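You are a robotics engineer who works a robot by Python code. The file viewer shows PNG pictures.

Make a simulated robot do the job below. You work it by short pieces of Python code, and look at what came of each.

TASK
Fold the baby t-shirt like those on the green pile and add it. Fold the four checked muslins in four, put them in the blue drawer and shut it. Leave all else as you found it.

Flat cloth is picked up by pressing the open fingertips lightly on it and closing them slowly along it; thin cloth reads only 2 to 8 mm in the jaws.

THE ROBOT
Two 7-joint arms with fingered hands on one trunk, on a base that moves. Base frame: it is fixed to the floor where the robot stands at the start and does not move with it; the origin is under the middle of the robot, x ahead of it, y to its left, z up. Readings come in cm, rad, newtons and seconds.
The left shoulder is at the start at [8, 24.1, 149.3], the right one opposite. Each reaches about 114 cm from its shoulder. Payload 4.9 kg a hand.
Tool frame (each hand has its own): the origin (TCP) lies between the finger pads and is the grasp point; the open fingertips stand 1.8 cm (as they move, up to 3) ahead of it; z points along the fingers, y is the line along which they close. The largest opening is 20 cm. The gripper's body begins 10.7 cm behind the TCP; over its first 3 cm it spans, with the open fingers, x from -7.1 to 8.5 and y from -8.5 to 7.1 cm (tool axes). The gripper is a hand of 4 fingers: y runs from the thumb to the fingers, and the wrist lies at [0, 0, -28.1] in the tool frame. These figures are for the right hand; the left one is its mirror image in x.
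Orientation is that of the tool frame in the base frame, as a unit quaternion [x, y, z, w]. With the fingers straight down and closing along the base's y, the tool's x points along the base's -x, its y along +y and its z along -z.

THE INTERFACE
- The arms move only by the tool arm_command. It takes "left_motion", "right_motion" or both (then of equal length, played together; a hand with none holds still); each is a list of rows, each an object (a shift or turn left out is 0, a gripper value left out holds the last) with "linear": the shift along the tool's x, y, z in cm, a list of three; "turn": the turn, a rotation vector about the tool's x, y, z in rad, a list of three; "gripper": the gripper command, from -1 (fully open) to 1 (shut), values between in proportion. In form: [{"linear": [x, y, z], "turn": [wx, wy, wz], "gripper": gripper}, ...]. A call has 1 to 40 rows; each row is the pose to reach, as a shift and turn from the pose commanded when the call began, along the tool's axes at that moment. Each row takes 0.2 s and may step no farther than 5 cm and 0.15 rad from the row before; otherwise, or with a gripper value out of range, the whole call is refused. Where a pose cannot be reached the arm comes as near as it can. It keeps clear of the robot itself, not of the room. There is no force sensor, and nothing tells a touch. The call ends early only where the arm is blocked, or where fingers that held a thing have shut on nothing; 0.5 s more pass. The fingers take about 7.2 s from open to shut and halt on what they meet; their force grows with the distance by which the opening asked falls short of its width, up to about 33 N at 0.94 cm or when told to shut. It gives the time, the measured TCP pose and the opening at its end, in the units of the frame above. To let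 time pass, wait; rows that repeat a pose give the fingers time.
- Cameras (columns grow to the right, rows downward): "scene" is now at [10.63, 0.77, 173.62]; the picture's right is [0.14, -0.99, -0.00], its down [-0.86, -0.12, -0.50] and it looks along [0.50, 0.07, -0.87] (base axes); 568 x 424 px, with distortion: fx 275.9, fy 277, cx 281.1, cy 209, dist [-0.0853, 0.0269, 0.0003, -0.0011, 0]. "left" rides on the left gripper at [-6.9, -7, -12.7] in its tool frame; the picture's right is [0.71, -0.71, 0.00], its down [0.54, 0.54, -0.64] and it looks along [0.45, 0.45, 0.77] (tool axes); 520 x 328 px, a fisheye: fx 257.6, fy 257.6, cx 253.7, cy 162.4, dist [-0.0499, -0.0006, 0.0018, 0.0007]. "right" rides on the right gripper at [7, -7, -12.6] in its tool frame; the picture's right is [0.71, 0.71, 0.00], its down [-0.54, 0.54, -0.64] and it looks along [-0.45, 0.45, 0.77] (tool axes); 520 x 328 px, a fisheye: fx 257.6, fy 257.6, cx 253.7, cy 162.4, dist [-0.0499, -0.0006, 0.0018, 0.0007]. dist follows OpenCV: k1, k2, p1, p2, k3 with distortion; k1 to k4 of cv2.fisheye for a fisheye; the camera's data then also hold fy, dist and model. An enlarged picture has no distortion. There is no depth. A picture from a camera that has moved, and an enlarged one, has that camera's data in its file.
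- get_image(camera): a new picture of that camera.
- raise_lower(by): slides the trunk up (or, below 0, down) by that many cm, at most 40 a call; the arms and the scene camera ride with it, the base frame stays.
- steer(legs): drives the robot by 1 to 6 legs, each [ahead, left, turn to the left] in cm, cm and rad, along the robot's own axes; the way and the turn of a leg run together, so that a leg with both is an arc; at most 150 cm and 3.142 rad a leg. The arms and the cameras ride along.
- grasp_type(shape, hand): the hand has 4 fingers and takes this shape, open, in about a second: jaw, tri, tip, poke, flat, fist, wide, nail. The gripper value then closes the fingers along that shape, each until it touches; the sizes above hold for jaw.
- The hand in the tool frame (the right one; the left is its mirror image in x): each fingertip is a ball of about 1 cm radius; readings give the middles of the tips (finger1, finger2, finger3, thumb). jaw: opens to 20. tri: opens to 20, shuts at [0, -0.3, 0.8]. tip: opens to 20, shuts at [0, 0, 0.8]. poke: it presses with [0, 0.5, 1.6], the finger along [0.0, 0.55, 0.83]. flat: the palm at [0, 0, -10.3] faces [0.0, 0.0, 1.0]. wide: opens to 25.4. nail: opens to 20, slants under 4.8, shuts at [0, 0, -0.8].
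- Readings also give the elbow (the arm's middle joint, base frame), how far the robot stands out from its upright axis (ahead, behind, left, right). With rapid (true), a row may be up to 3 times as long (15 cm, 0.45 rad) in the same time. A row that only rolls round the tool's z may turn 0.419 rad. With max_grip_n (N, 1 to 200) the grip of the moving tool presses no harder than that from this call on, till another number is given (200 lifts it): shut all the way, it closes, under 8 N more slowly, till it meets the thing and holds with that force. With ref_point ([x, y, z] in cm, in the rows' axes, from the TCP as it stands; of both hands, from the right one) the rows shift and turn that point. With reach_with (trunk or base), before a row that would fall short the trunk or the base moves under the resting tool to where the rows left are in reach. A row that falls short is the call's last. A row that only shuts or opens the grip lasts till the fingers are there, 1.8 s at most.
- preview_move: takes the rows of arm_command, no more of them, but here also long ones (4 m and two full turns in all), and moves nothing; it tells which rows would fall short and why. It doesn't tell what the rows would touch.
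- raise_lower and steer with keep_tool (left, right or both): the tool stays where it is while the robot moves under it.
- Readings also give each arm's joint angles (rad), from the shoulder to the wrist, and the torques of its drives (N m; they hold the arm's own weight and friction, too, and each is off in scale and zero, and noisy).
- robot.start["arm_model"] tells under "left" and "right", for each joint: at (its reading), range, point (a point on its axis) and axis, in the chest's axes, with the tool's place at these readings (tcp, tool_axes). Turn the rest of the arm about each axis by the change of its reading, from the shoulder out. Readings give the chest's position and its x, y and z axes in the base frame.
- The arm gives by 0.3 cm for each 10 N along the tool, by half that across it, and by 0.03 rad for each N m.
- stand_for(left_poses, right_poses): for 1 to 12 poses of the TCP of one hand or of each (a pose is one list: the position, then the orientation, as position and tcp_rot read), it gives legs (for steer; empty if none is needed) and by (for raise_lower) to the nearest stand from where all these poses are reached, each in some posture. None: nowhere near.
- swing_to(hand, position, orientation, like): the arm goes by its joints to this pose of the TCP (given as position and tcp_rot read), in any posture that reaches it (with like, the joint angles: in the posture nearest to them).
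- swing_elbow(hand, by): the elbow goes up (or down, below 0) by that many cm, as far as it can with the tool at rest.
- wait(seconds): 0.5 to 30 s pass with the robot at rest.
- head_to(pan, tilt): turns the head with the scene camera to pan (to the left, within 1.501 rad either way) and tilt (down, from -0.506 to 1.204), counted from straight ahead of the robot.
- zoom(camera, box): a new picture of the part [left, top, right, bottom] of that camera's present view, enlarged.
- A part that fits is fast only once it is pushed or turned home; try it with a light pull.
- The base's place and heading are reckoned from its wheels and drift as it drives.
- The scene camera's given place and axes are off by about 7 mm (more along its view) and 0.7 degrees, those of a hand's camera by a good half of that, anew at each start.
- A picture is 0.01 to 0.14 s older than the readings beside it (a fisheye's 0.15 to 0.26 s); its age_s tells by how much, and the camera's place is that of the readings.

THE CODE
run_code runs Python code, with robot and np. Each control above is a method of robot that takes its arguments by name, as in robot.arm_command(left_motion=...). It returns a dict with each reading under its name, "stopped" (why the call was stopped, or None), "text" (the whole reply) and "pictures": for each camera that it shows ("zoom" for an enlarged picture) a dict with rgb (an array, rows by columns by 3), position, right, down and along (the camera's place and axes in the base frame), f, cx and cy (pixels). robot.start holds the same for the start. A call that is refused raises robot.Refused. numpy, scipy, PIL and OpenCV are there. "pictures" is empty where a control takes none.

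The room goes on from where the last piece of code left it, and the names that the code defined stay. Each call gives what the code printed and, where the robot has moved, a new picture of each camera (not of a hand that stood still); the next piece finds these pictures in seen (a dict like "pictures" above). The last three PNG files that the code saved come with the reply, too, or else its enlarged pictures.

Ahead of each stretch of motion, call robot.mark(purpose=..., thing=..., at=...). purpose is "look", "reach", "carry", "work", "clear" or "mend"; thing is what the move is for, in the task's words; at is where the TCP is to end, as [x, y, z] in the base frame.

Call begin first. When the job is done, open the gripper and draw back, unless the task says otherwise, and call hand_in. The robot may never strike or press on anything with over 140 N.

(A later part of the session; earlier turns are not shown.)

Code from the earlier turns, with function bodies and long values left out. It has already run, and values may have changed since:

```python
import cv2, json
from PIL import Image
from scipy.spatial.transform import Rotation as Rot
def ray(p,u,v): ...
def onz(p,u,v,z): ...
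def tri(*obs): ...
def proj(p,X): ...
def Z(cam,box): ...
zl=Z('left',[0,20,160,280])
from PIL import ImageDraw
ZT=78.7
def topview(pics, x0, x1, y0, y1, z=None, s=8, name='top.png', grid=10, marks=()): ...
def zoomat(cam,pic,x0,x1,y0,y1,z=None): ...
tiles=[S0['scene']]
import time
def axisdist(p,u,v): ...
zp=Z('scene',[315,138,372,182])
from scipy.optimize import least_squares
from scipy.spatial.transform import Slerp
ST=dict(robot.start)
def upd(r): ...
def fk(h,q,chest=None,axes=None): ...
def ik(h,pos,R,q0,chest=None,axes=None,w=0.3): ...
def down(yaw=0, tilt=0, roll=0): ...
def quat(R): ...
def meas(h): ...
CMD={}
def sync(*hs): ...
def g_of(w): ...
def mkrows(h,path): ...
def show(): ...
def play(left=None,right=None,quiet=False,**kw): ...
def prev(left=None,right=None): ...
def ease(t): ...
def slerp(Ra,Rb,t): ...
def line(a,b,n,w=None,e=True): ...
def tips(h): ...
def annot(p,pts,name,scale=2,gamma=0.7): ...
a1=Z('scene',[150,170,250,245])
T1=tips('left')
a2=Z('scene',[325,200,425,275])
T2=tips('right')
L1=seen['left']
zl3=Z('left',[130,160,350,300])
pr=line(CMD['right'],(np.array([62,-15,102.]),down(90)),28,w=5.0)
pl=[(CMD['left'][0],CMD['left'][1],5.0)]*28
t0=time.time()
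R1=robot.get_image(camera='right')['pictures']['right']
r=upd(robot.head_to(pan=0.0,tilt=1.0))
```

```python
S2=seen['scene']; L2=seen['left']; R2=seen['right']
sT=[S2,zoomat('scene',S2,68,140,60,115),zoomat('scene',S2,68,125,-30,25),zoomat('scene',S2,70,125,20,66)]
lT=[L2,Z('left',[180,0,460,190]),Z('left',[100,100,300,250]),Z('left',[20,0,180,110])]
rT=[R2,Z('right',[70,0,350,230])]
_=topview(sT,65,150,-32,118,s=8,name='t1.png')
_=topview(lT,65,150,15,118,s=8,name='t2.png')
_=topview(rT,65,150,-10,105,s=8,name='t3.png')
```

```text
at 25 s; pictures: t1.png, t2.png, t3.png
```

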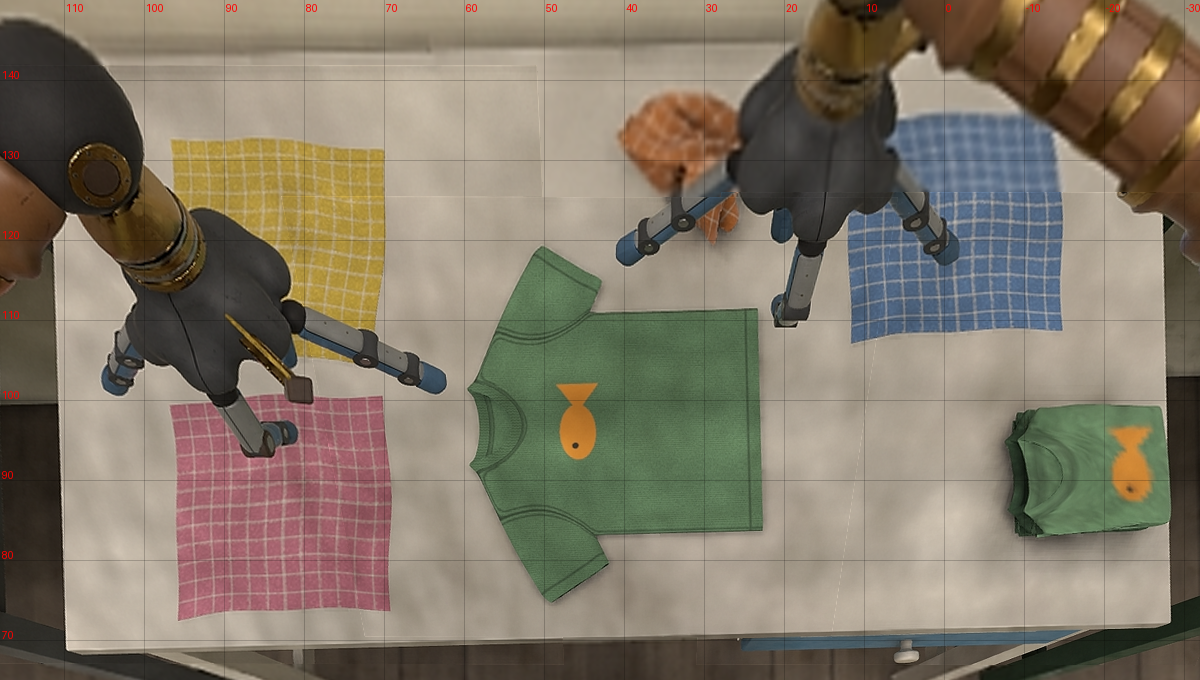

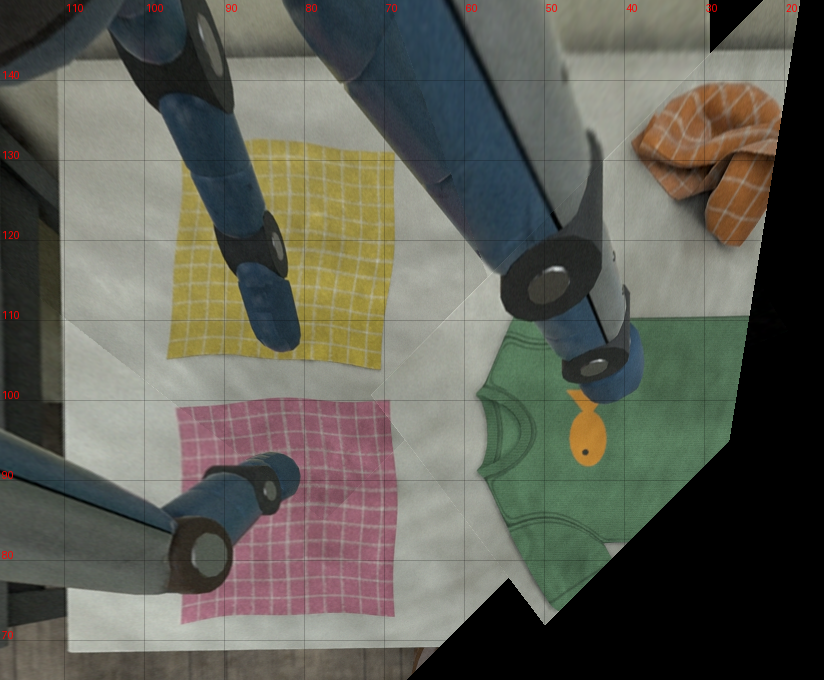

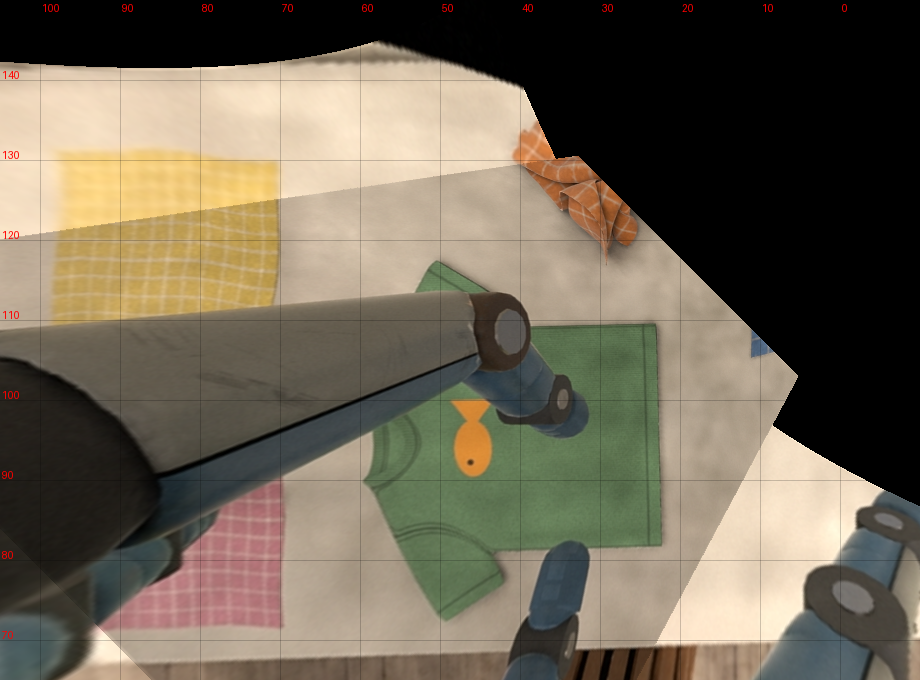

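```python
def best_view(pics,P):
    b=None
    for p in pics:
        uv=proj(p,np.array(P)+np.array([[0,0,0],[2,2,0],[-2,2,0],[2,-2,0],[-2,-2,0]])); h,w=p['rgb'].shape[:2]
        if (np.array(P)-p['position'])@p['along']>0 and (uv>1).all() and (uv[:,0]<w-2).all() and (uv[:,1]<h-2).all():
            if b is None or p['f']>b['f']: b=p
    return b
def chroma(im):
    im=cv2.GaussianBlur(im.astype(np.float32),(0,0),1.2)+8
    l=np.log(im); return np.dstack([l[...,0]-l[...,1],l[...,2]-l[...,1],0.35*l.mean(-1)]).astype(np.float32)
def patch(p,P,r,s=16): return topview(p,P[0]-r,P[0]+r,P[1]-r,P[1]+r,z=P[2],s=s,name=None,grid=0)
def match(pref,P,pic,r=2.0,sr=3.5,guess=(0,0),s=16):
    a=chroma(patch(pref,P,r)); Q=np.array(P)+[guess[0],guess[1],0]; b=chroma(patch(pic,Q,r+sr))
    m=cv2.matchTemplate(b,a,cv2.TM_CCOEFF_NORMED); _,mx,_,(u,v)=cv2.minMaxLoc(m)
    return np.array([Q[0]-(v/s-sr),Q[1]-(u/s-sr),P[2]]),mx
fe=dict(hemF=(757,309),hemN=(762,529),slNt=(551,602),slNb=(608,564),armN=(597,533),slFt=(541,247),slFb=(601,280),nkN=(470,465),nkF=(468,389),eye=(575.5,449),tail=(577,395),pNR=(391,610),pNL=(179,620),pFL=(170,405),pFR=(382,396),yFL=(172,140),yFR=(384,150),bNL=(852,342),bNR=(1062,330))
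FE={k:np.array([150-v/8,118-u/8,ZT]) for k,(u,v) in fe.items()}
views={'S2':('scene',1,sT,(0,0)),'L2':('left',1,lT,(-.5,-1)),'R2':('right',1,rT,(-2,0)),'S0':('scene',0,tiles,(1.5,1.5)),'L0':('left',0,[zl],(0,1.5)),'L1':('left',0,[L1,zl3],(0,1.5)),'R1':('right',0,[R1],(0,1.5))}
OBS=[]
for k,P in FE.items():
    pref=best_view(sT,P); s=k+': '
    for vn,(cam,st,pics,g) in views.items():
        pv=best_view(pics,P+[g[0],g[1],0])
        if pv is None: continue
        Q,sc=match(pref,P,pv,guess=g,sr=2.5)
        if sc>0.85:
            OBS.append((k,vn,cam,st,pv,proj(pv,Q)[0])); s+=' %s(%.1f,%.1f|%.2f)'%(vn,*(Q-P)[:2],sc)
    print(s)
a4=Z('scene',[110,185,235,255]); annot(a4,tips('left'),'a1.png'); T4=tips('left')
a5=Z('scene',[270,160,385,220]); annot(a5,tips('right'),'a2.png'); T5=tips('right')
annot(R2,tips('right'),'a3.png')
```

```text
hemF:  S2(0.0,0.0|1.00) R2(-1.9,-0.3|0.95) S0(1.8,1.8|0.95)
hemN:  S2(0.0,0.0|1.00) R2(-1.9,-0.4|0.99) S0(1.4,1.7|0.99) R1(-0.2,1.9|0.97)
slNt:  S2(0.0,0.0|1.00) R2(-2.3,0.1|0.97) L1(1.2,0.9|0.95) R1(-0.2,2.9|0.94)
slNb:  S2(0.0,0.0|1.00) R2(-2.2,0.0|0.95) L0(-0.1,1.2|0.91) L1(1.2,0.8|0.91) R1(-0.5,3.0|0.93)
armN:  S2(0.0,0.0|1.00) R2(-2.1,0.0|0.96) L0(0.1,1.1|0.98) L1(1.2,0.6|0.97) R1(-0.1,3.0|0.95)
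slFt:  S2(0.0,0.0|1.00) R2(-1.8,0.1|0.98) S0(1.9,1.9|1.00)
slFb:  S2(0.0,0.0|1.00) S0(1.9,1.9|0.99)
nkN:  S2(0.0,0.0|1.00) L2(-0.8,-0.9|0.99) R2(-1.9,0.2|0.98) L1(1.6,0.8|0.98) R1(0.2,3.1|0.91)
nkF:  S2(0.0,0.0|1.00) L2(-0.6,-1.1|0.99) S0(1.7,1.9|0.99) L1(1.8,0.7|0.97)
eye:  S2(0.0,0.0|1.00) L2(-0.9,-1.2|0.99) R2(-2.1,0.1|0.98) R1(0.2,3.1|0.86)
tail:  S2(0.0,0.0|1.00) R2(-2.0,0.1|0.98) S0(1.7,1.9|1.00)
pNR:  S2(0.0,0.0|1.00) L2(-0.8,-0.6|0.99) R2(-2.1,0.5|0.97) S0(1.4,1.9|0.99) L0(0.2,1.8|0.94) L1(1.3,1.1|0.99) R1(-0.2,3.0|0.90)
pNL:  S2(0.0,0.0|1.00) L2(-0.5,-0.4|0.99) S0(1.4,2.1|1.00) L0(0.5,2.4|0.90) R1(0.4,4.0|0.85)
pFL:  S2(0.0,0.0|1.00) L2(-0.4,-0.8|0.99) S0(1.8,2.1|1.00) L1(2.0,1.2|0.97)
pFR:  S2(0.0,0.0|1.00) L2(-0.5,-0.9|0.99) S0(1.7,1.9|1.00)
yFL:  S2(0.0,0.0|1.00) R2(-1.4,1.1|0.93) S0(2.1,2.2|1.00)
yFR:  S2(0.0,0.0|1.00) R2(-1.6,0.3|0.97) S0(1.9,1.9|1.00)
bNL:  S2(0.0,0.0|1.00) S0(1.4,1.6|0.99) L1(1.2,-0.3|0.95)
bNR:  S2(0.0,0.0|1.00) S0(1.4,1.4|0.99)
at 25 s; pictures: a1.png, a2.png, a3.png
```

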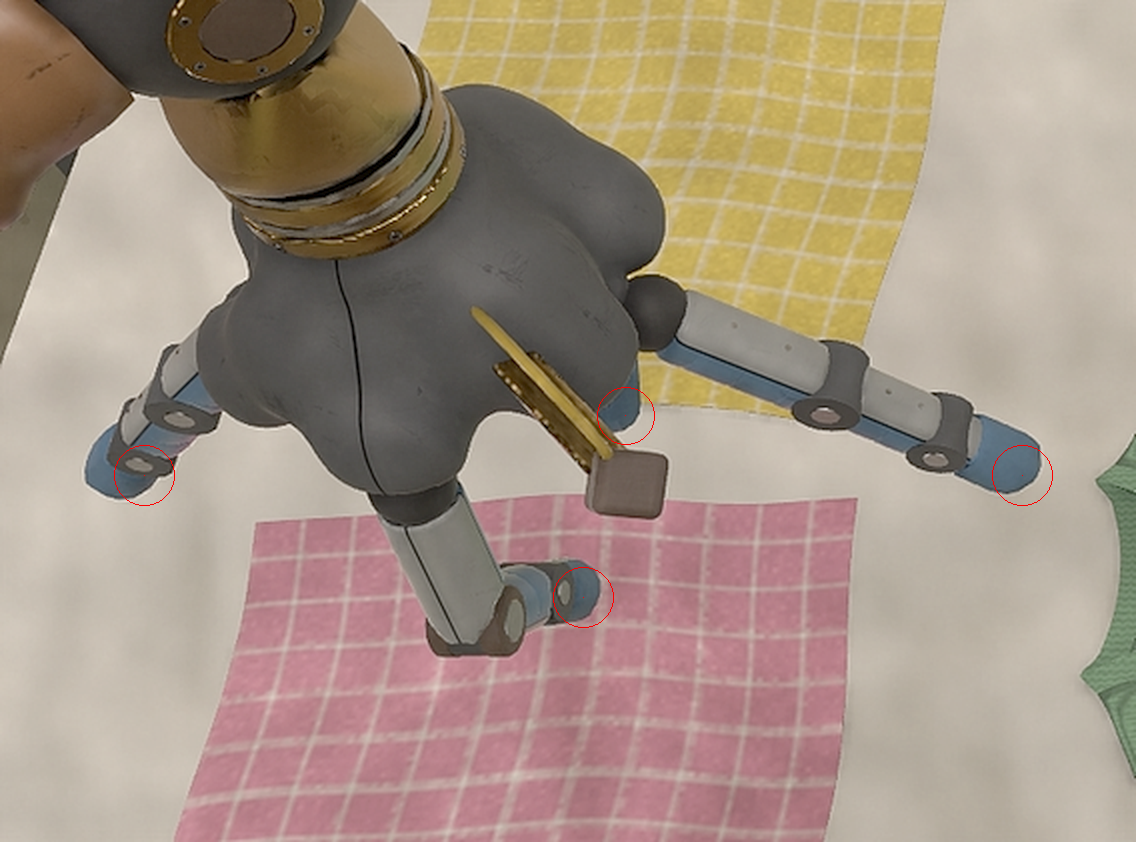

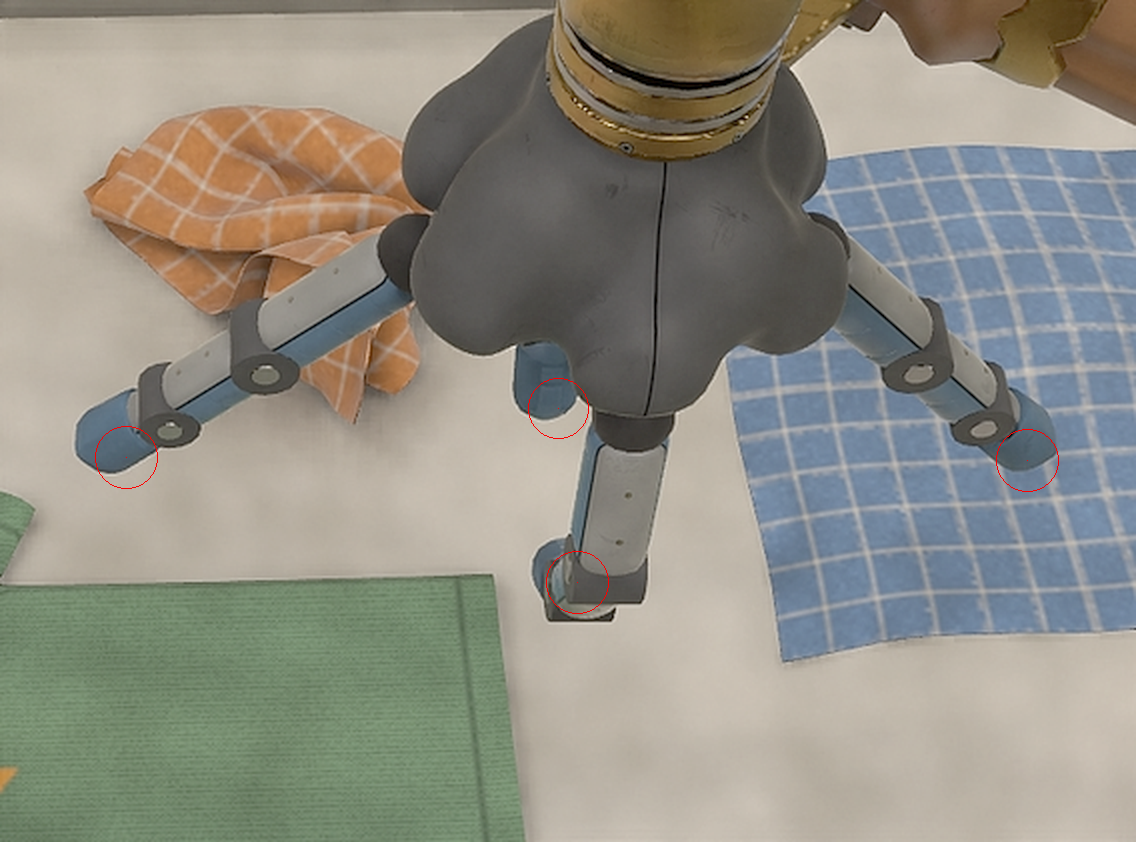

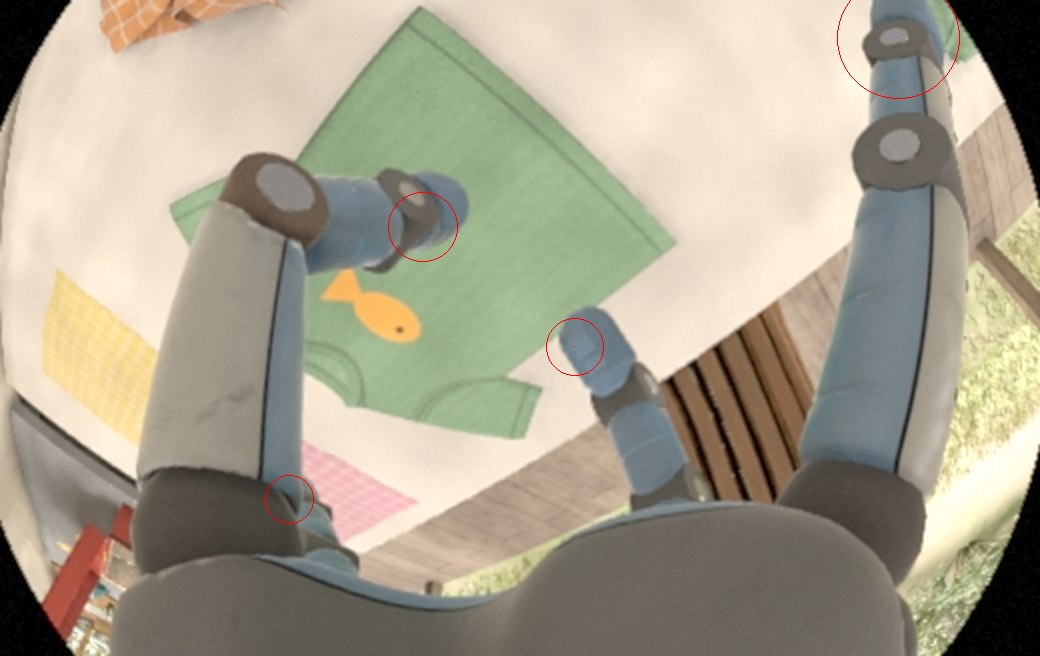

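```python
def near(p,T,uv):
    i=np.argmin(np.linalg.norm(proj(p,T)-uv,axis=1)); return T[i]
KN=[]
for cam,p,T,uvs,sg in [('scene',a1,T1,[(942,423),(166,333),(430,748)],.12),('scene',a2,T2,[(481,737),(124,360),(828,448)],.12),('scene',a4,T4,[(1008,461),(610,402),(116,467),(570,590)],.12),('scene',a5,T5,[(109,441),(1024,439),(544,389),(563,569)],.12),
   ('right',R2,T5,[(434,206),(590,336)],.12),('left',L2,T4,[(592,226),(438,352)],.12),('left',L1,T1,[(335,434),(683,436)],.12)]:
    for uv in uvs:
        uv=(np.array(uv)+.5)/2-.5; KN.append((cam,p,near(p,T,uv),uv,sg))
CAL={c:np.zeros(6) for c in('scene','left','right')}
def cam_axes(p): return np.array([p['right'],p['down'],p['along']]).T
def cal(p,cam,c=None):
    if p.get('cal'): return p
    c=CAL[cam] if c is None else c
    A=cam_axes(p); q=dict(p); q['position']=np.array(p['position'])+A@c[:3]
    A2=A@Rot.from_rotvec(c[3:]).as_matrix(); q['right'],q['down'],q['along']=A2.T; q['cal']=True; return q
print([ (np.round(np.degrees(np.arccos(np.clip(p['along']@q['along'],-1,1))),2)) for p,q in [(lT[0],lT[1]),(rT[0],rT[1]),(sT[0],sT[1])]])
```

```text
[np.float64(0.0), np.float64(0.0), np.float64(0.54)]
at 25 s; pictures: none, as the robot has not moved
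```

```python
keys=list(FE); TH={k:(0.15 if k[0] in 'pyb' else 0.35) for k in keys}
def unpack(x): return dict(scene=x[0:6],left=x[6:12],right=x[12:18]),x[18],x[19:22],x[22:].reshape(-1,2)
def resid(x):
    C,z,dr,XY=unpack(x); out=[]
    for k,vn,cam,st,pv,uv in OBS:
        P=np.r_[XY[keys.index(k)],z+TH[k]]
        if st==0:
            c,s=np.cos(dr[2]),np.sin(dr[2]); d=P[:2]-[38,40]; P=np.r_[38+dr[0]+c*d[0]-s*d[1],40+dr[1]+s*d[0]+c*d[1],P[2]]
        o,d=ray(cal(pv,cam,C[cam]),*uv); v=P-o; D=np.linalg.norm(v)
        sg=0.0012 if cam=='scene' else 0.002
        out+=list(np.cross(v/D,d)/sg)
    for cam,p,X,uv,sg in KN:
        o,d=ray(cal(p,cam,C[cam]),*uv); out+=list(np.cross(X-o,d)/sg)
    out+=list(C['scene']/[.5,.5,.8,.009,.009,.009])+list(C['left']/[.3,.3,.4,.005,.005,.005])+list(C['right']/[.3,.3,.4,.005,.005,.005])
    return np.array(out)
x0=np.r_[np.zeros(18),ZT,0,0,0,np.array([FE[k][:2] for k in keys]).ravel()]
s=least_squares(resid,x0,loss='soft_l1',x_scale='jac')
C,z,dr,XY=unpack(s.x); cov=np.linalg.inv(s.jac.T@s.jac)
for c in C: print(c,C[c][:3],np.degrees(C[c][3:]))
print('z',z,np.sqrt(cov[18,18]),'drift',dr[:2],np.degrees(dr[2]),'rms',np.sqrt(np.mean(s.fun**2)))
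for k,xy in zip(keys,XY): print(k,xy,end='; ')
CAL.update({c:C[c].copy() for c in C}); ZT=float(z)
_Z=lambda cam,box: robot.zoom(camera=cam,box=[int(b) for b in box])['pictures']['zoom']
def Z(cam,box): return cal(_Z(cam,box),cam)
def G(cam): return cal(robot.get_image(camera=cam)['pictures'][cam],cam)
def look(x0,x1,y0,y1,s=None,name='top.png',z=None,cam='scene',grid=5,marks=()):
    p=G(cam); zz=zoomat(cam,p,x0,x1,y0,y1,z)
    if s is None: s=int(min(1100/(y1-y0),900/(x1-x0)))
    topview([p,zz],x0,x1,y0,y1,z=z,s=s,name=name,grid=grid,marks=marks); print('scale',s); return zz
zsh=look(70,122,15,66,z=ZT+.35)
```

```text
scene [ 0.   -0.32  0.48] [-0.54  0.3   0.12]
left [-0.03 -0.02 -0.43] [ 0.16  0.22 -0.28]
right [-0.47  0.47  0.04] [0.05 0.21 0.27]
z 80.01750421029146 0.1299729899822712 drift [0.33 0.47] -0.1294970470314185 rms 0.4692272566702915
hemF [109.35  23.26]; hemN [82.72 22.67]; slNt [73.85 48.47]; slNb [78.37 41.54]; armN [82.21 42.84]; slFt [116.86  49.47]; slFb [112.95  42.19]; nkN [90.56 58.27]; nkF [99.79 58.46]; eye [92.41 45.38]; tail [98.97 45.23]; pNR [72.99 68.07]; pNL [71.88 93.9 ]; pFL [97.97 94.75]; pFR [99.08 69.01]; yFL [130.04  94.26]; yFR [128.76  68.49]; bNL [105.48  11.57]; bNR [106.88 -14.1 ]; scale 17
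at 25 s; pictures: top.png
```

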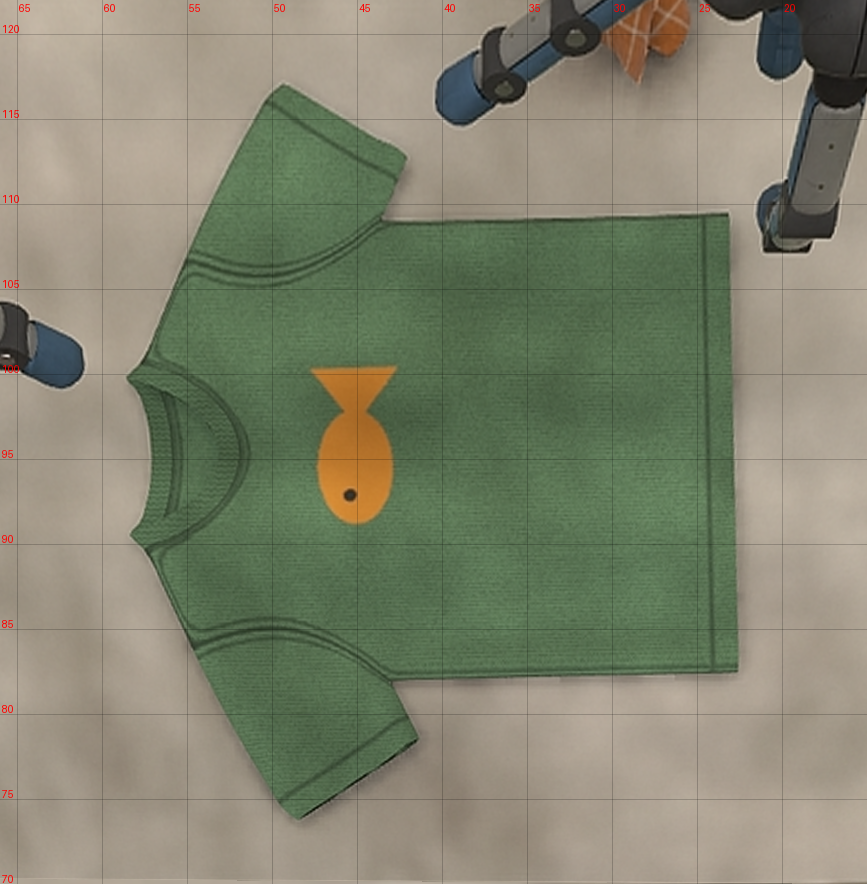

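```python
def old2new(p,cam):
    q=cal(p,cam); q=dict(q); Rz=Rot.from_euler('z',-dr[2]).as_matrix()
    q['position']=Rz@(q['position']-[38+dr[0],40+dr[1],0])+[38,40,0]
    for k in('right','down','along'): q[k]=Rz@q[k]
    return q
zp0=old2new(zp,'scene')
zp2=Z('scene',[398,222,470,277])
Image.fromarray(zp2['rgb']).resize((1136,zp2['rgb'].shape[0]*2),Image.LANCZOS).point(lambda v:int(255*(v/255)**0.7)).save('p.png')
```

```text
at 25 s; pictures: p.png
```

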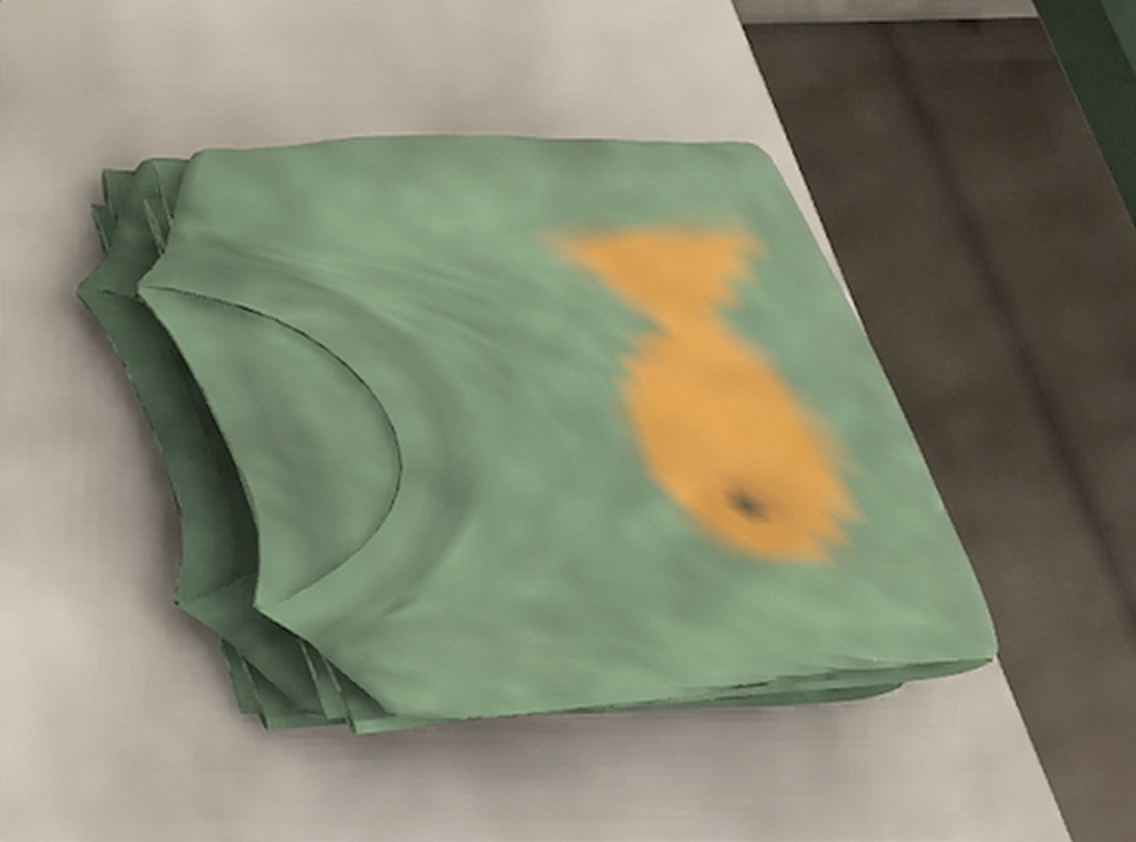

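```python
h2=lambda u,v:((u+.5)/2-.5,(v+.5)/2-.5)
for n,a,b in [('eye',(765,515),(745,503)),('nkN',(196,553),(256,606)),('nkF',(194,267),(139,288)),('nkN2',(149,573),(176,602)),('nkF2',(162,297),(78,291)),('neckbottom',(411,410),(401,462))]:
    print(n,tri((zp0,*h2(*a)),(zp2,*h2(*b))))
topview([zp2],76,102,-32,-2,z=83.8,s=28,name='top.png',grid=2)
for nm,pl_,pr_ in [('grab',[86,54,82],[104.5,54.5,82]),('up',[86,54,120],[104.5,54,120]),('lay',[86,22,82],[104.5,22,82])]:
    ql,e1=ik('left',np.array(pl_,float),down(-90),np.array(ST['left_joint angles'])); qr,e2=ik('right',np.array(pr_,float),down(90),np.array(ST['right_joint angles']))
    A=fk('left',ql)[2]; B=fk('right',qr)[2]
    sa=np.linspace(A[3],A[5],30); sb=np.linspace(B[3],B[5],30)
    print(nm,ql,qr,round(e1,2),round(e2,2),'forearm gap',np.linalg.norm(sa[:,None]-sb[None],axis=2).min().round(1),A[3],B[3])
```

```text
eye (array([ 85.87, -19.91,  84.05]), [0.0, 0.0])
nkN (array([83.52, -7.72, 83.56]), [0.01, 0.01])
nkF (array([91.95, -7.21, 83.23]), [0.01, 0.01])
nkN2 (array([84.4 , -6.88, 81.56]), [0.01, 0.01])
nkF2 (array([92.85, -6.71, 81.12]), [0.02, 0.02])
neckbottom (array([ 86.94, -11.87,  84.64]), [0.28, 0.28])
grab [ 1.06  0.79 -2.04  1.9   0.69 -1.49  1.08] [-0.06  0.97 -1.52  0.94  1.04 -1.27 -2.07] 0.0 0.01 forearm gap 15.5 [ 64.23  88.74 116.43] [ 82.7   22.19 124.32]
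up [ 0.84  1.31 -1.47  2.34  1.45 -1.83  1.47] [ 0.09  1.35 -1.32  1.45  1.32 -1.78 -1.84] 0.0 0.0 forearm gap 17.3 [ 78.06  93.49 138.1 ] [ 89.98  15.87 140.51]
lay [ 0.07  0.82 -1.65  1.45  0.83 -1.43  1.47] [ 0.73  0.92 -1.73  1.42  0.93 -1.35 -2.33] 0.01 0.0 forearm gap 13.0 [ 78.73  61.98 118.46] [ 74.84  -4.6  121.65]
at 25 s; pictures: top.png
```

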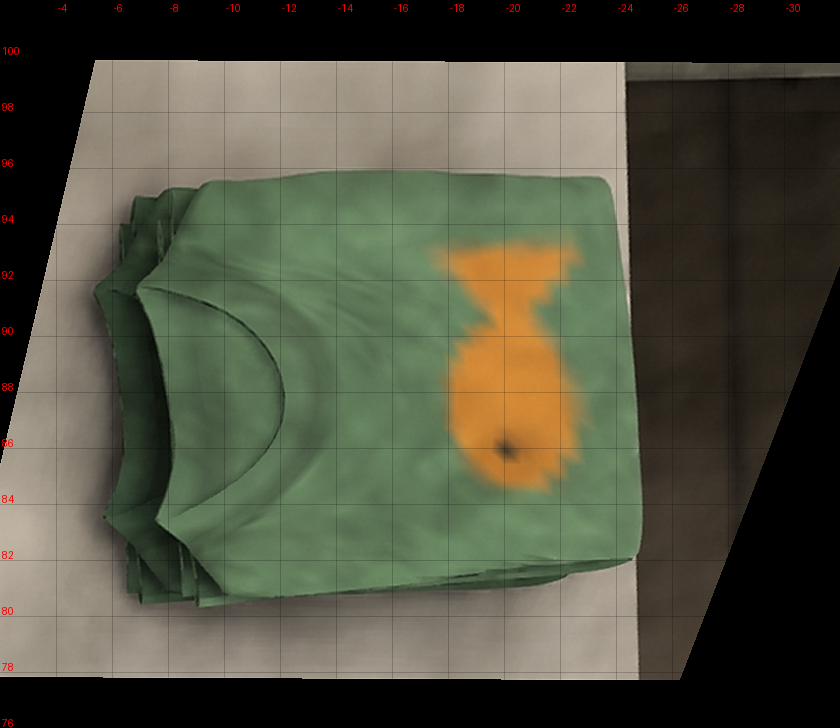

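```python
def spline(start,wps,n,w=None):
    # smooth path through waypoints (pos,R), evenly paced with gentle ends
    from scipy.interpolate import PchipInterpolator
    P=np.array([start[0]]+[np.array(q[0],float) for q in wps]); Rs=[start[1]]+[q[1] for q in wps]
    d=np.r_[0,np.cumsum([max(np.linalg.norm(P[i+1]-P[i]),15*Rot.from_matrix(Rs[i].T@Rs[i+1]).magnitude(),1e-3) for i in range(len(P)-1)])]; d/=d[-1]
    f=PchipInterpolator(d,P); sl=Slerp(d,Rot.from_matrix(np.array(Rs)))
    ts=np.arange(1,n+1)/n; ts=np.clip(0.35*ts+0.65*ease(ts),0,1)
    return [(f(t),sl(t).as_matrix(),w) for t in ts]
sync()
gL=np.array([82.3,52.25,83.0]); RL=down(-61); gR=np.array([108.5,52.7,83.0]); RR=down(66)
robot.mark(purpose='reach',thing='baby t-shirt',at=gL.tolist())
pl=spline(CMD['left'],[(gL+[0.5,2,6],RL),(gL,RL)],16); pr=spline(CMD['right'],[(gR+[-0.5,-3,6],RR),(gR,RR)],16)
r=prev(left=pl,right=pr)
if 'every row' in r['text']:
    play(left=pl,right=pr); print(ST['left_joint torques'],ST['right_joint torques'],ST['left_fingertips'],ST['right_fingertips'])
```

```text
every row is in reach
left fingertips at the last pose, as now bent (base frame): [[89.4, 39.5, 84.3], [85.4, 53.9, 82.2], [75.3, 65.0, 84.3], [79.4, 50.6, 82.2]]
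right fingertips at the last pose, as now bent (base frame): [[102.6, 39.4, 84.3], [105.3, 54.2, 82.2], [114.4, 66.1, 84.3], [111.7, 51.3, 82.2]]
left pos [82.35 52.25 83.01] err [0.05 0.   0.01] w 5.07 q [ 1.16  0.71 -2.09  2.    0.59 -1.59  1.58] elb [60.4, 87.4, 113.9]
right pos [108.49  52.76  83.04] err [-0.01  0.06  0.04] w 5.14 q [-0.08  0.96 -1.39  0.85  0.99 -1.31 -1.76] elb [82.6, 22.6, 124.4]
[-0.2, 13.14, 8.04, 10.35, -0.02, -0.11, 0.08] [-0.79, 32.53, 10.75, 4.94, 0.08, 0.27, 0.17] [[-14.59, -0.02, -1.29], [0.03, 3.51, 0.78], [14.7, 0.02, -1.34], [0.03, -3.47, 0.81]] [[14.57, 0.01, -1.24], [0.03, 3.38, 0.88], [-14.56, 0.01, -1.32], [0.0, -3.54, 0.78]]
at 30 s; pictures: scene, right, left
```

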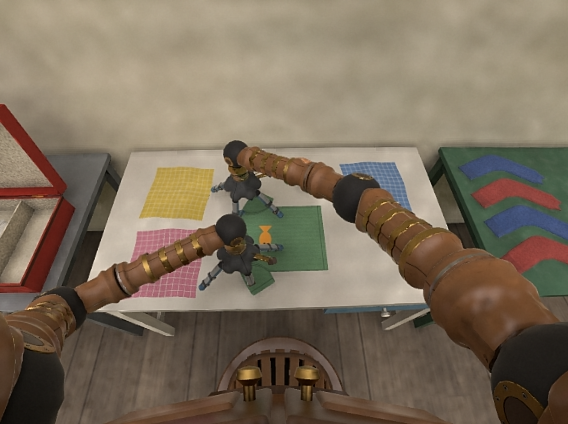

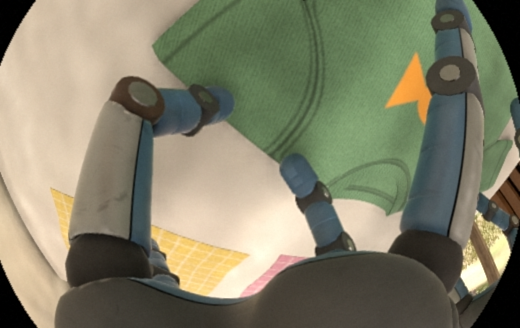

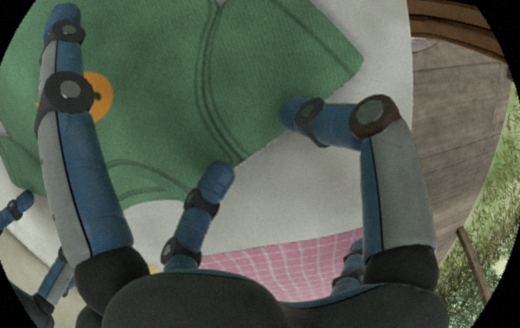

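```python
def handtop(h,r=9,z=None,name=None,s=36):
    p=G(h); c=meas(h)[0]; z=ZT+.3 if z is None else z
    zz=Z(h,[130,20,390,240]); T=tips(h)
    topview([p,zz],c[0]-r,c[0]+r,c[1]-r,c[1]+r,z=z,s=s,name=name or h+'.png',grid=2,marks=[T[1],T[3]]); return zz
handtop('left'); handtop('right')
```

```text
at 30 s; pictures: left.png, right.png
```

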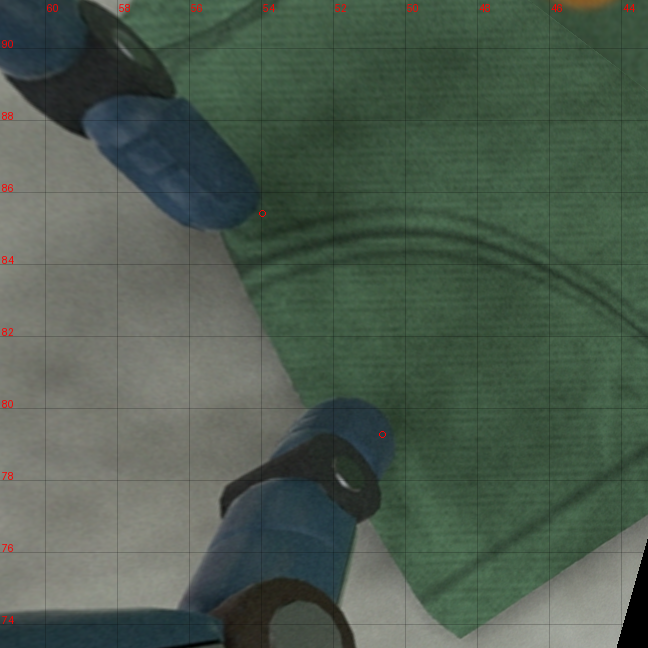

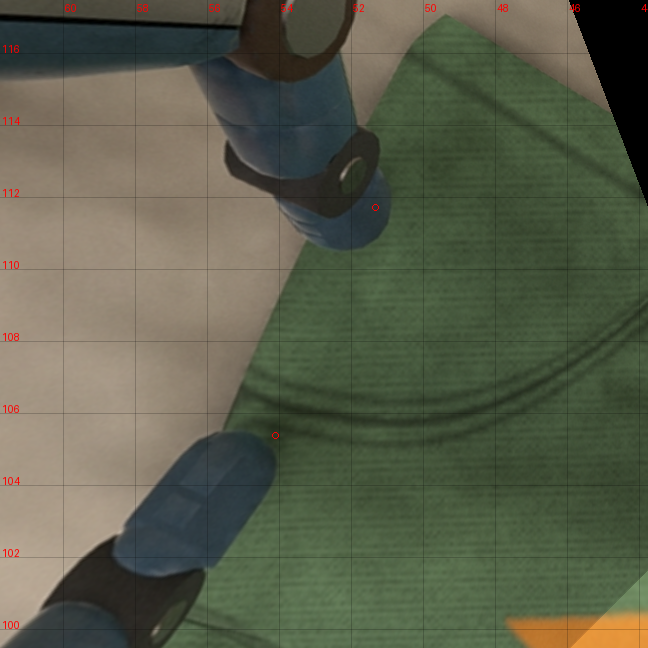

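```python
def det():
    for h in('left','right'):
        T=np.array(ST[h+'_fingertips'])
        print(' ',h,'cmd z %.2f meas z %.2f'%(CMD[h][0][2],meas(h)[0][2]),'w',ST[h+'_width'],'tips',T[1],T[3],'tq',np.array(ST[h+'_joint torques']))
def toz(z,n=2,hs=('left','right')):
    a={h:line(CMD[h],(np.r_[CMD[h][0][:2],z],CMD[h][1]),n) for h in hs}; play(**a,quiet=True); det()
toz(82.1,3); toz(81.8,1)
```

```text
left cmd z 82.10 meas z 82.11 w 5.07 tips [0.03 3.51 0.78] [ 0.03 -3.47  0.81] tq [ 0.01 12.77  7.58 10.4  -0.08 -0.01  0.04]
  right cmd z 82.10 meas z 82.12 w 5.14 tips [0.03 3.38 0.88] [ 0.   -3.54  0.78] tq [-0.93 32.5   9.92  5.96  0.02  0.27  0.14]
  left cmd z 81.80 meas z 82.01 w 5.22 tips [0.05 3.42 0.78] [-0.03 -3.4   0.76] tq [-0.77 12.43  6.6   8.69  0.09 -0.09  0.08]
  right cmd z 81.80 meas z 82.01 w 5.14 tips [0.03 3.38 0.88] [ 0.   -3.54  0.78] tq [-1.49 29.9   9.03  5.03  0.2   0.46  0.12]
at 31 s; pictures: scene, right, left
```

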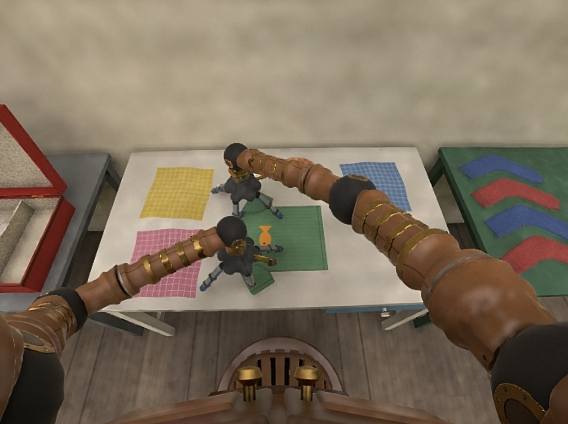

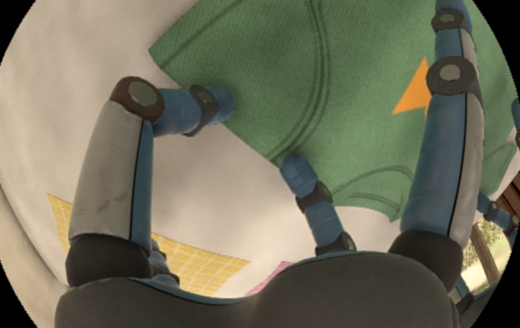

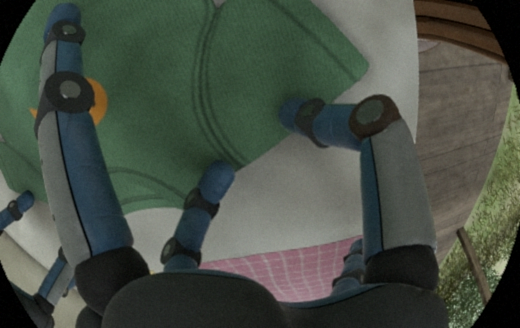

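```python
def pinch_path(h,w0,shift=(0,0,0),step=0.5,hold=2,p0=None):
    p,R=CMD[h] if p0 is None else p0; out=[]; w=w0; shift=np.array(shift,float)
    while w-step>=1.45:
        w-=step; out.append((p+shift*(w0-w)/w0,R,w))
    out.append((p+shift*(w0-w+.55)/w0,R,0.0)); out.append((p+shift*min(1,(w0-w+1.1)/w0),R,0.0))
    out+=[out[-1]]*hold
    return out
robot.mark(purpose='reach',thing='baby t-shirt',at=(CMD['left'][0]+2.2*RL[:,1]).tolist())
play(left=pinch_path('left',5,2.2*RL[:,1]),right=pinch_path('right',5,2.2*RR[:,1])); det()
def hz(h,box=(140,50,370,230),name=None):
    p=Z(h,box); annot(p,[],name or h+'.png',scale=1,gamma=.7); return p
hz('left');hz('right')
```

```text
left pos [84.08 53.16 81.97] err [ 0.01 -0.07  0.17] w 0.89 q [ 1.15  0.71 -2.07  1.95  0.61 -1.56  1.54] elb [60.7, 87.4, 114.0]
right pos [106.63  53.6   81.83] err [-0.02  0.08  0.03] w 1.63 q [-0.09  0.94 -1.39  0.88  0.96 -1.3  -1.73] elb [81.9, 22.6, 123.4]
  left cmd z 81.80 meas z 81.97 w 0.89 tips [0.07 0.63 0.37] [ 0.02 -1.25  0.72] tq [ 0.23 14.51  7.91  8.46 -0.48 -0.08  0.08]
  right cmd z 81.80 meas z 81.83 w 1.63 tips [0.12 0.63 0.04] [ 0.03 -0.79  0.31] tq [-1.09 32.3   9.87  5.75  0.16  0.25  0.18]
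at 34 s; pictures: scene, right, left, left.png, right.png
```

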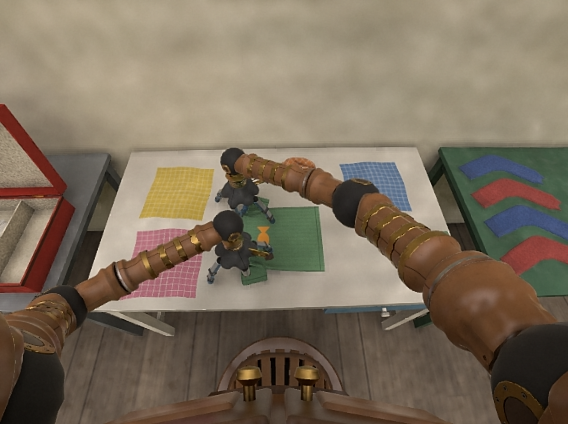

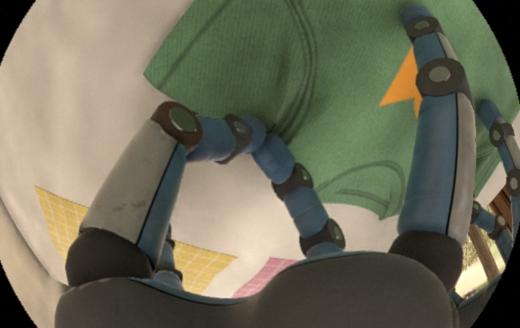

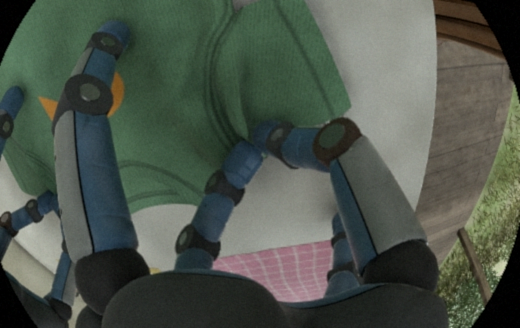

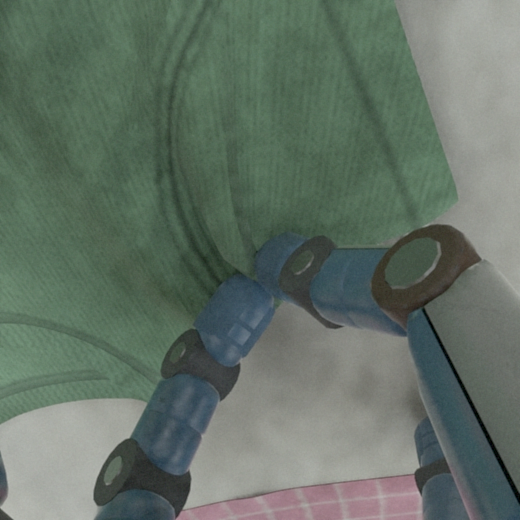

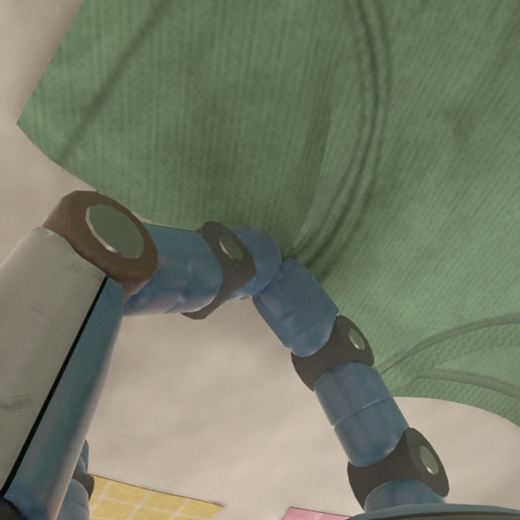

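```python
print(ST['left_fingertips'],ST['right_fingertips'])
robot.mark(purpose='work',thing='baby t-shirt',at=[84.1,53.2,92])
a={h:line(CMD[h],(CMD[h][0]+[0,0,10],CMD[h][1]),8) for h in('left','right')}
play(**a); det()
Z('scene',[190,150,350,310])
```

```text
[[-11.56, 0.01, 0.68], [0.07, 0.63, 0.37], [11.61, -0.02, 0.55], [0.02, -1.25, 0.72]] [[12.0, 0.0, 0.34], [0.12, 0.63, 0.04], [-11.95, 0.0, 0.42], [0.03, -0.79, 0.31]]
STOPPED stopped in row 7 (right hand): the held thing left the tool; the commanded pose is now the measured one
clock: 35.3
left_position: [84.07, 53.2, 89.83]
left_tcp_rot: [0.508, 0.862, -0.001, 0.0]
left_width: 0.89
left_shape: tip
left_fingertips: [[-11.56, 0.01, 0.68], [0.07, 0.63, 0.37], [11.61, -0.02, 0.55], [0.02, -1.25, 0.72]]
left_joint angles: [1.133, 0.742, -1.972, 2.101, 0.675, -1.716, 1.587]
left_joint torques: [-0.67, 15.06, 8.71, 9.9, 0.06, -0.16, 0.03]
left_elbow: [61.8, 88.3, 115.3]
right_position: [106.68, 53.52, 89.87]
right_tcp_rot: [-0.545, 0.839, -0.002, -0.001]
right_width: 0.0
right_shape: tip
right_fingertips: [[14.51, -0.01, -1.25], [0.04, 1.08, 0.81], [-14.5, -0.01, -1.27], [0.08, -0.7, 0.81]]
right_joint angles: [0.005, 0.995, -1.401, 1.096, 0.981, -1.447, -1.648]
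right_joint torques: [-0.88, 31.67, 12.3, 6.34, 0.16, 0.16, 0.13]
right_elbow: [83.8, 19.3, 125.6]
left joints allow a turn about the tool's z of: [5.411, -1.92]
right joints allow a turn about the tool's z of: [5.061, -1.396]
trunk travel left (down, up): [-51.1, 32.9]
robot x, y, heading: [37.89, 39.65, 0.001]
stands out: [76.0, 30.0, 58.0, 32.0]
chest position: [38.57, 39.82, 149.33]
chest axes: [[1.0, -0.0023, -0.0042], [0.0023, 1.0, -0.0013], [0.0042, 0.0013, 1.0]]
head pan, tilt: [0.0, 1.0]
stopped in row 7 (right hand): the held thing left the tool; the commanded pose is now the measured one
  left cmd z 89.83 meas z 89.83 w 0.89 tips [0.07 0.63 0.37] [ 0.02 -1.25  0.72] tq [-0.67 15.06  8.71  9.9   0.06 -0.16  0.03]
  right cmd z 89.87 meas z 89.87 w 0.0 tips [0.04 1.08 0.81] [ 0.08 -0.7   0.81] tq [-0.88 31.67 12.3   6.34  0.16  0.16  0.13]
at 35 s; pictures: scene, right, left, 062_zoom.png
```

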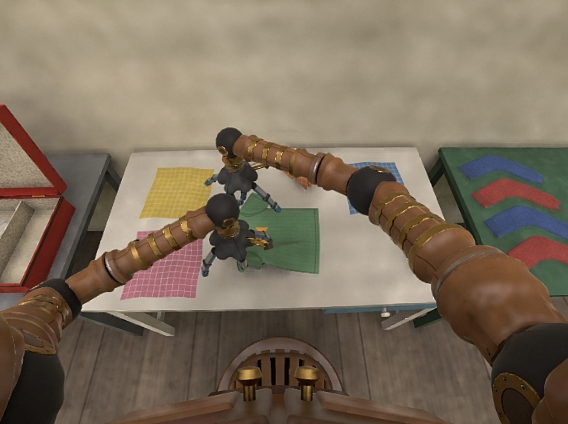

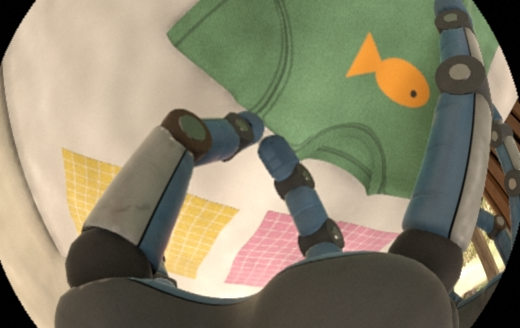

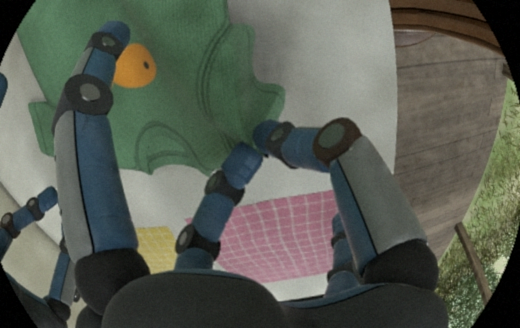

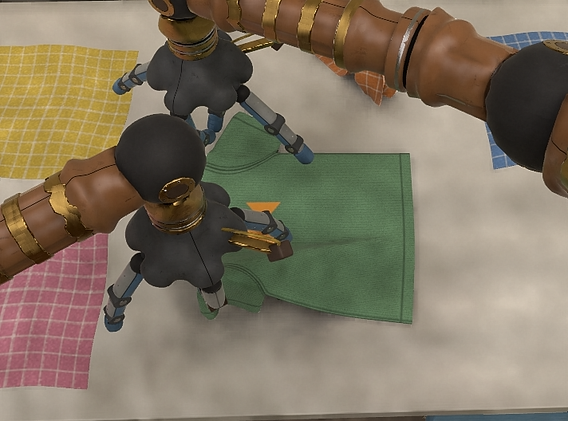

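```python
import os,glob
print(sorted(os.listdir('.'))[-14:])
pr_=G('right'); q=dict(pr_); q['position']=pr_['position']+np.array([106.63,53.6,81.83])-meas('right')[0]
print('sleeve tip at closure',onz(q,143,74,80.2),' fish tail',onz(q,379,106,80.2), 'neck',onz(q,384,219,80.2))
pl_=G('left'); q=dict(pl_); q['position']=pl_['position']+np.array([84.08,53.16,81.97])-meas('left')[0]
print('near sleeve tip at closure',onz(q,351,108,80.2))
hz('left',box=(170,70,340,220)); 
zz=Z('right',[140,0,440,220]); topview([pr_,zz],92,122,38,66,z=80.2,s=28,name='right.png',grid=2)
```

```text
['a1.png', 'a2.png', 'a3.png', 'l.png', 'left.png', 'now.json', 'p.png', 'pics', 'printed.txt', 'right.png', 't1.png', 't2.png', 't3.png', 'top.png']
sleeve tip at closure [115.07  51.83  80.2 ]  fish tail [99.8 48.4 80.2] neck [90.38 58.54 80.2 ]
near sleeve tip at closure [77.03 52.36 80.2 ]
at 36 s; pictures: left.png, right.png
```

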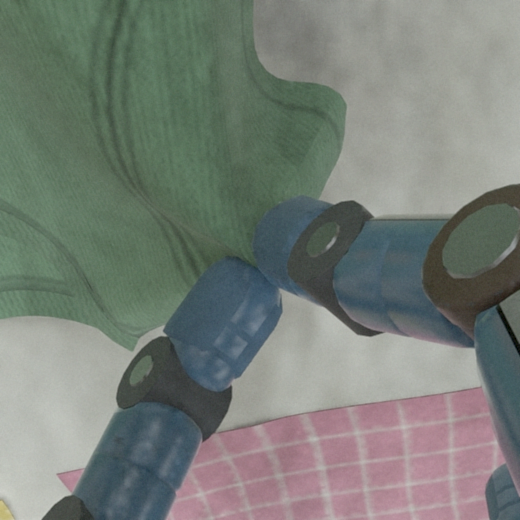

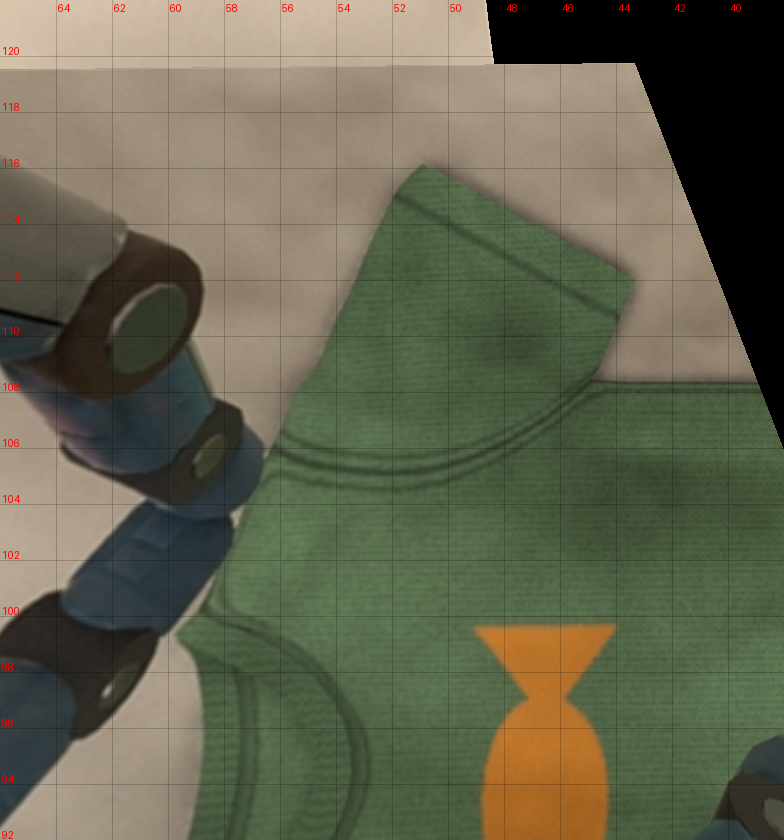

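```python
gR=np.array([107.9,53.4,81.8])
robot.mark(purpose='mend',thing='baby t-shirt',at=gR.tolist())
p=line(CMD['right'],(gR+[0,0,1.2],RR),12,w=6.5); p+=line(p[-1],(gR,RR),3,w=6.5)
p+=pinch_path('right',6.5,2.6*RR[:,1],p0=(gR,RR),step=0.42)
play(right=p,max_grip_n=12); det(); print(ST['right_fingertips'])
hz('right',box=(170,70,340,220));
```

```text
left pos [84.07 53.19 89.84] err [ 0.   -0.01  0.01] w 0.89 q [ 1.13  0.74 -1.97  2.1   0.68 -1.72  1.59] elb [61.9, 88.3, 115.3]
right pos [105.69  54.39  81.81] err [ 0.03 -0.01  0.01] w 1.81 q [-0.09  0.93 -1.38  0.9   0.94 -1.31 -1.71] elb [81.6, 22.8, 123.1]
  left cmd z 89.83 meas z 89.84 w 0.89 tips [0.04 0.57 0.29] [ 0.02 -1.25  0.72] tq [-0.18 14.53  8.73  9.99  0.   -0.12  0.04]
  right cmd z 81.80 meas z 81.81 w 1.81 tips [-0.06  0.61  0.12] [ 0.01 -0.99  0.32] tq [-0.77 31.27 10.18  5.96  0.2   0.3   0.12]
[[11.59, 0.04, 0.63], [-0.06, 0.61, 0.12], [-11.51, -0.01, 0.68], [0.01, -0.99, 0.32]]
at 43 s; pictures: scene, right, right.png
```

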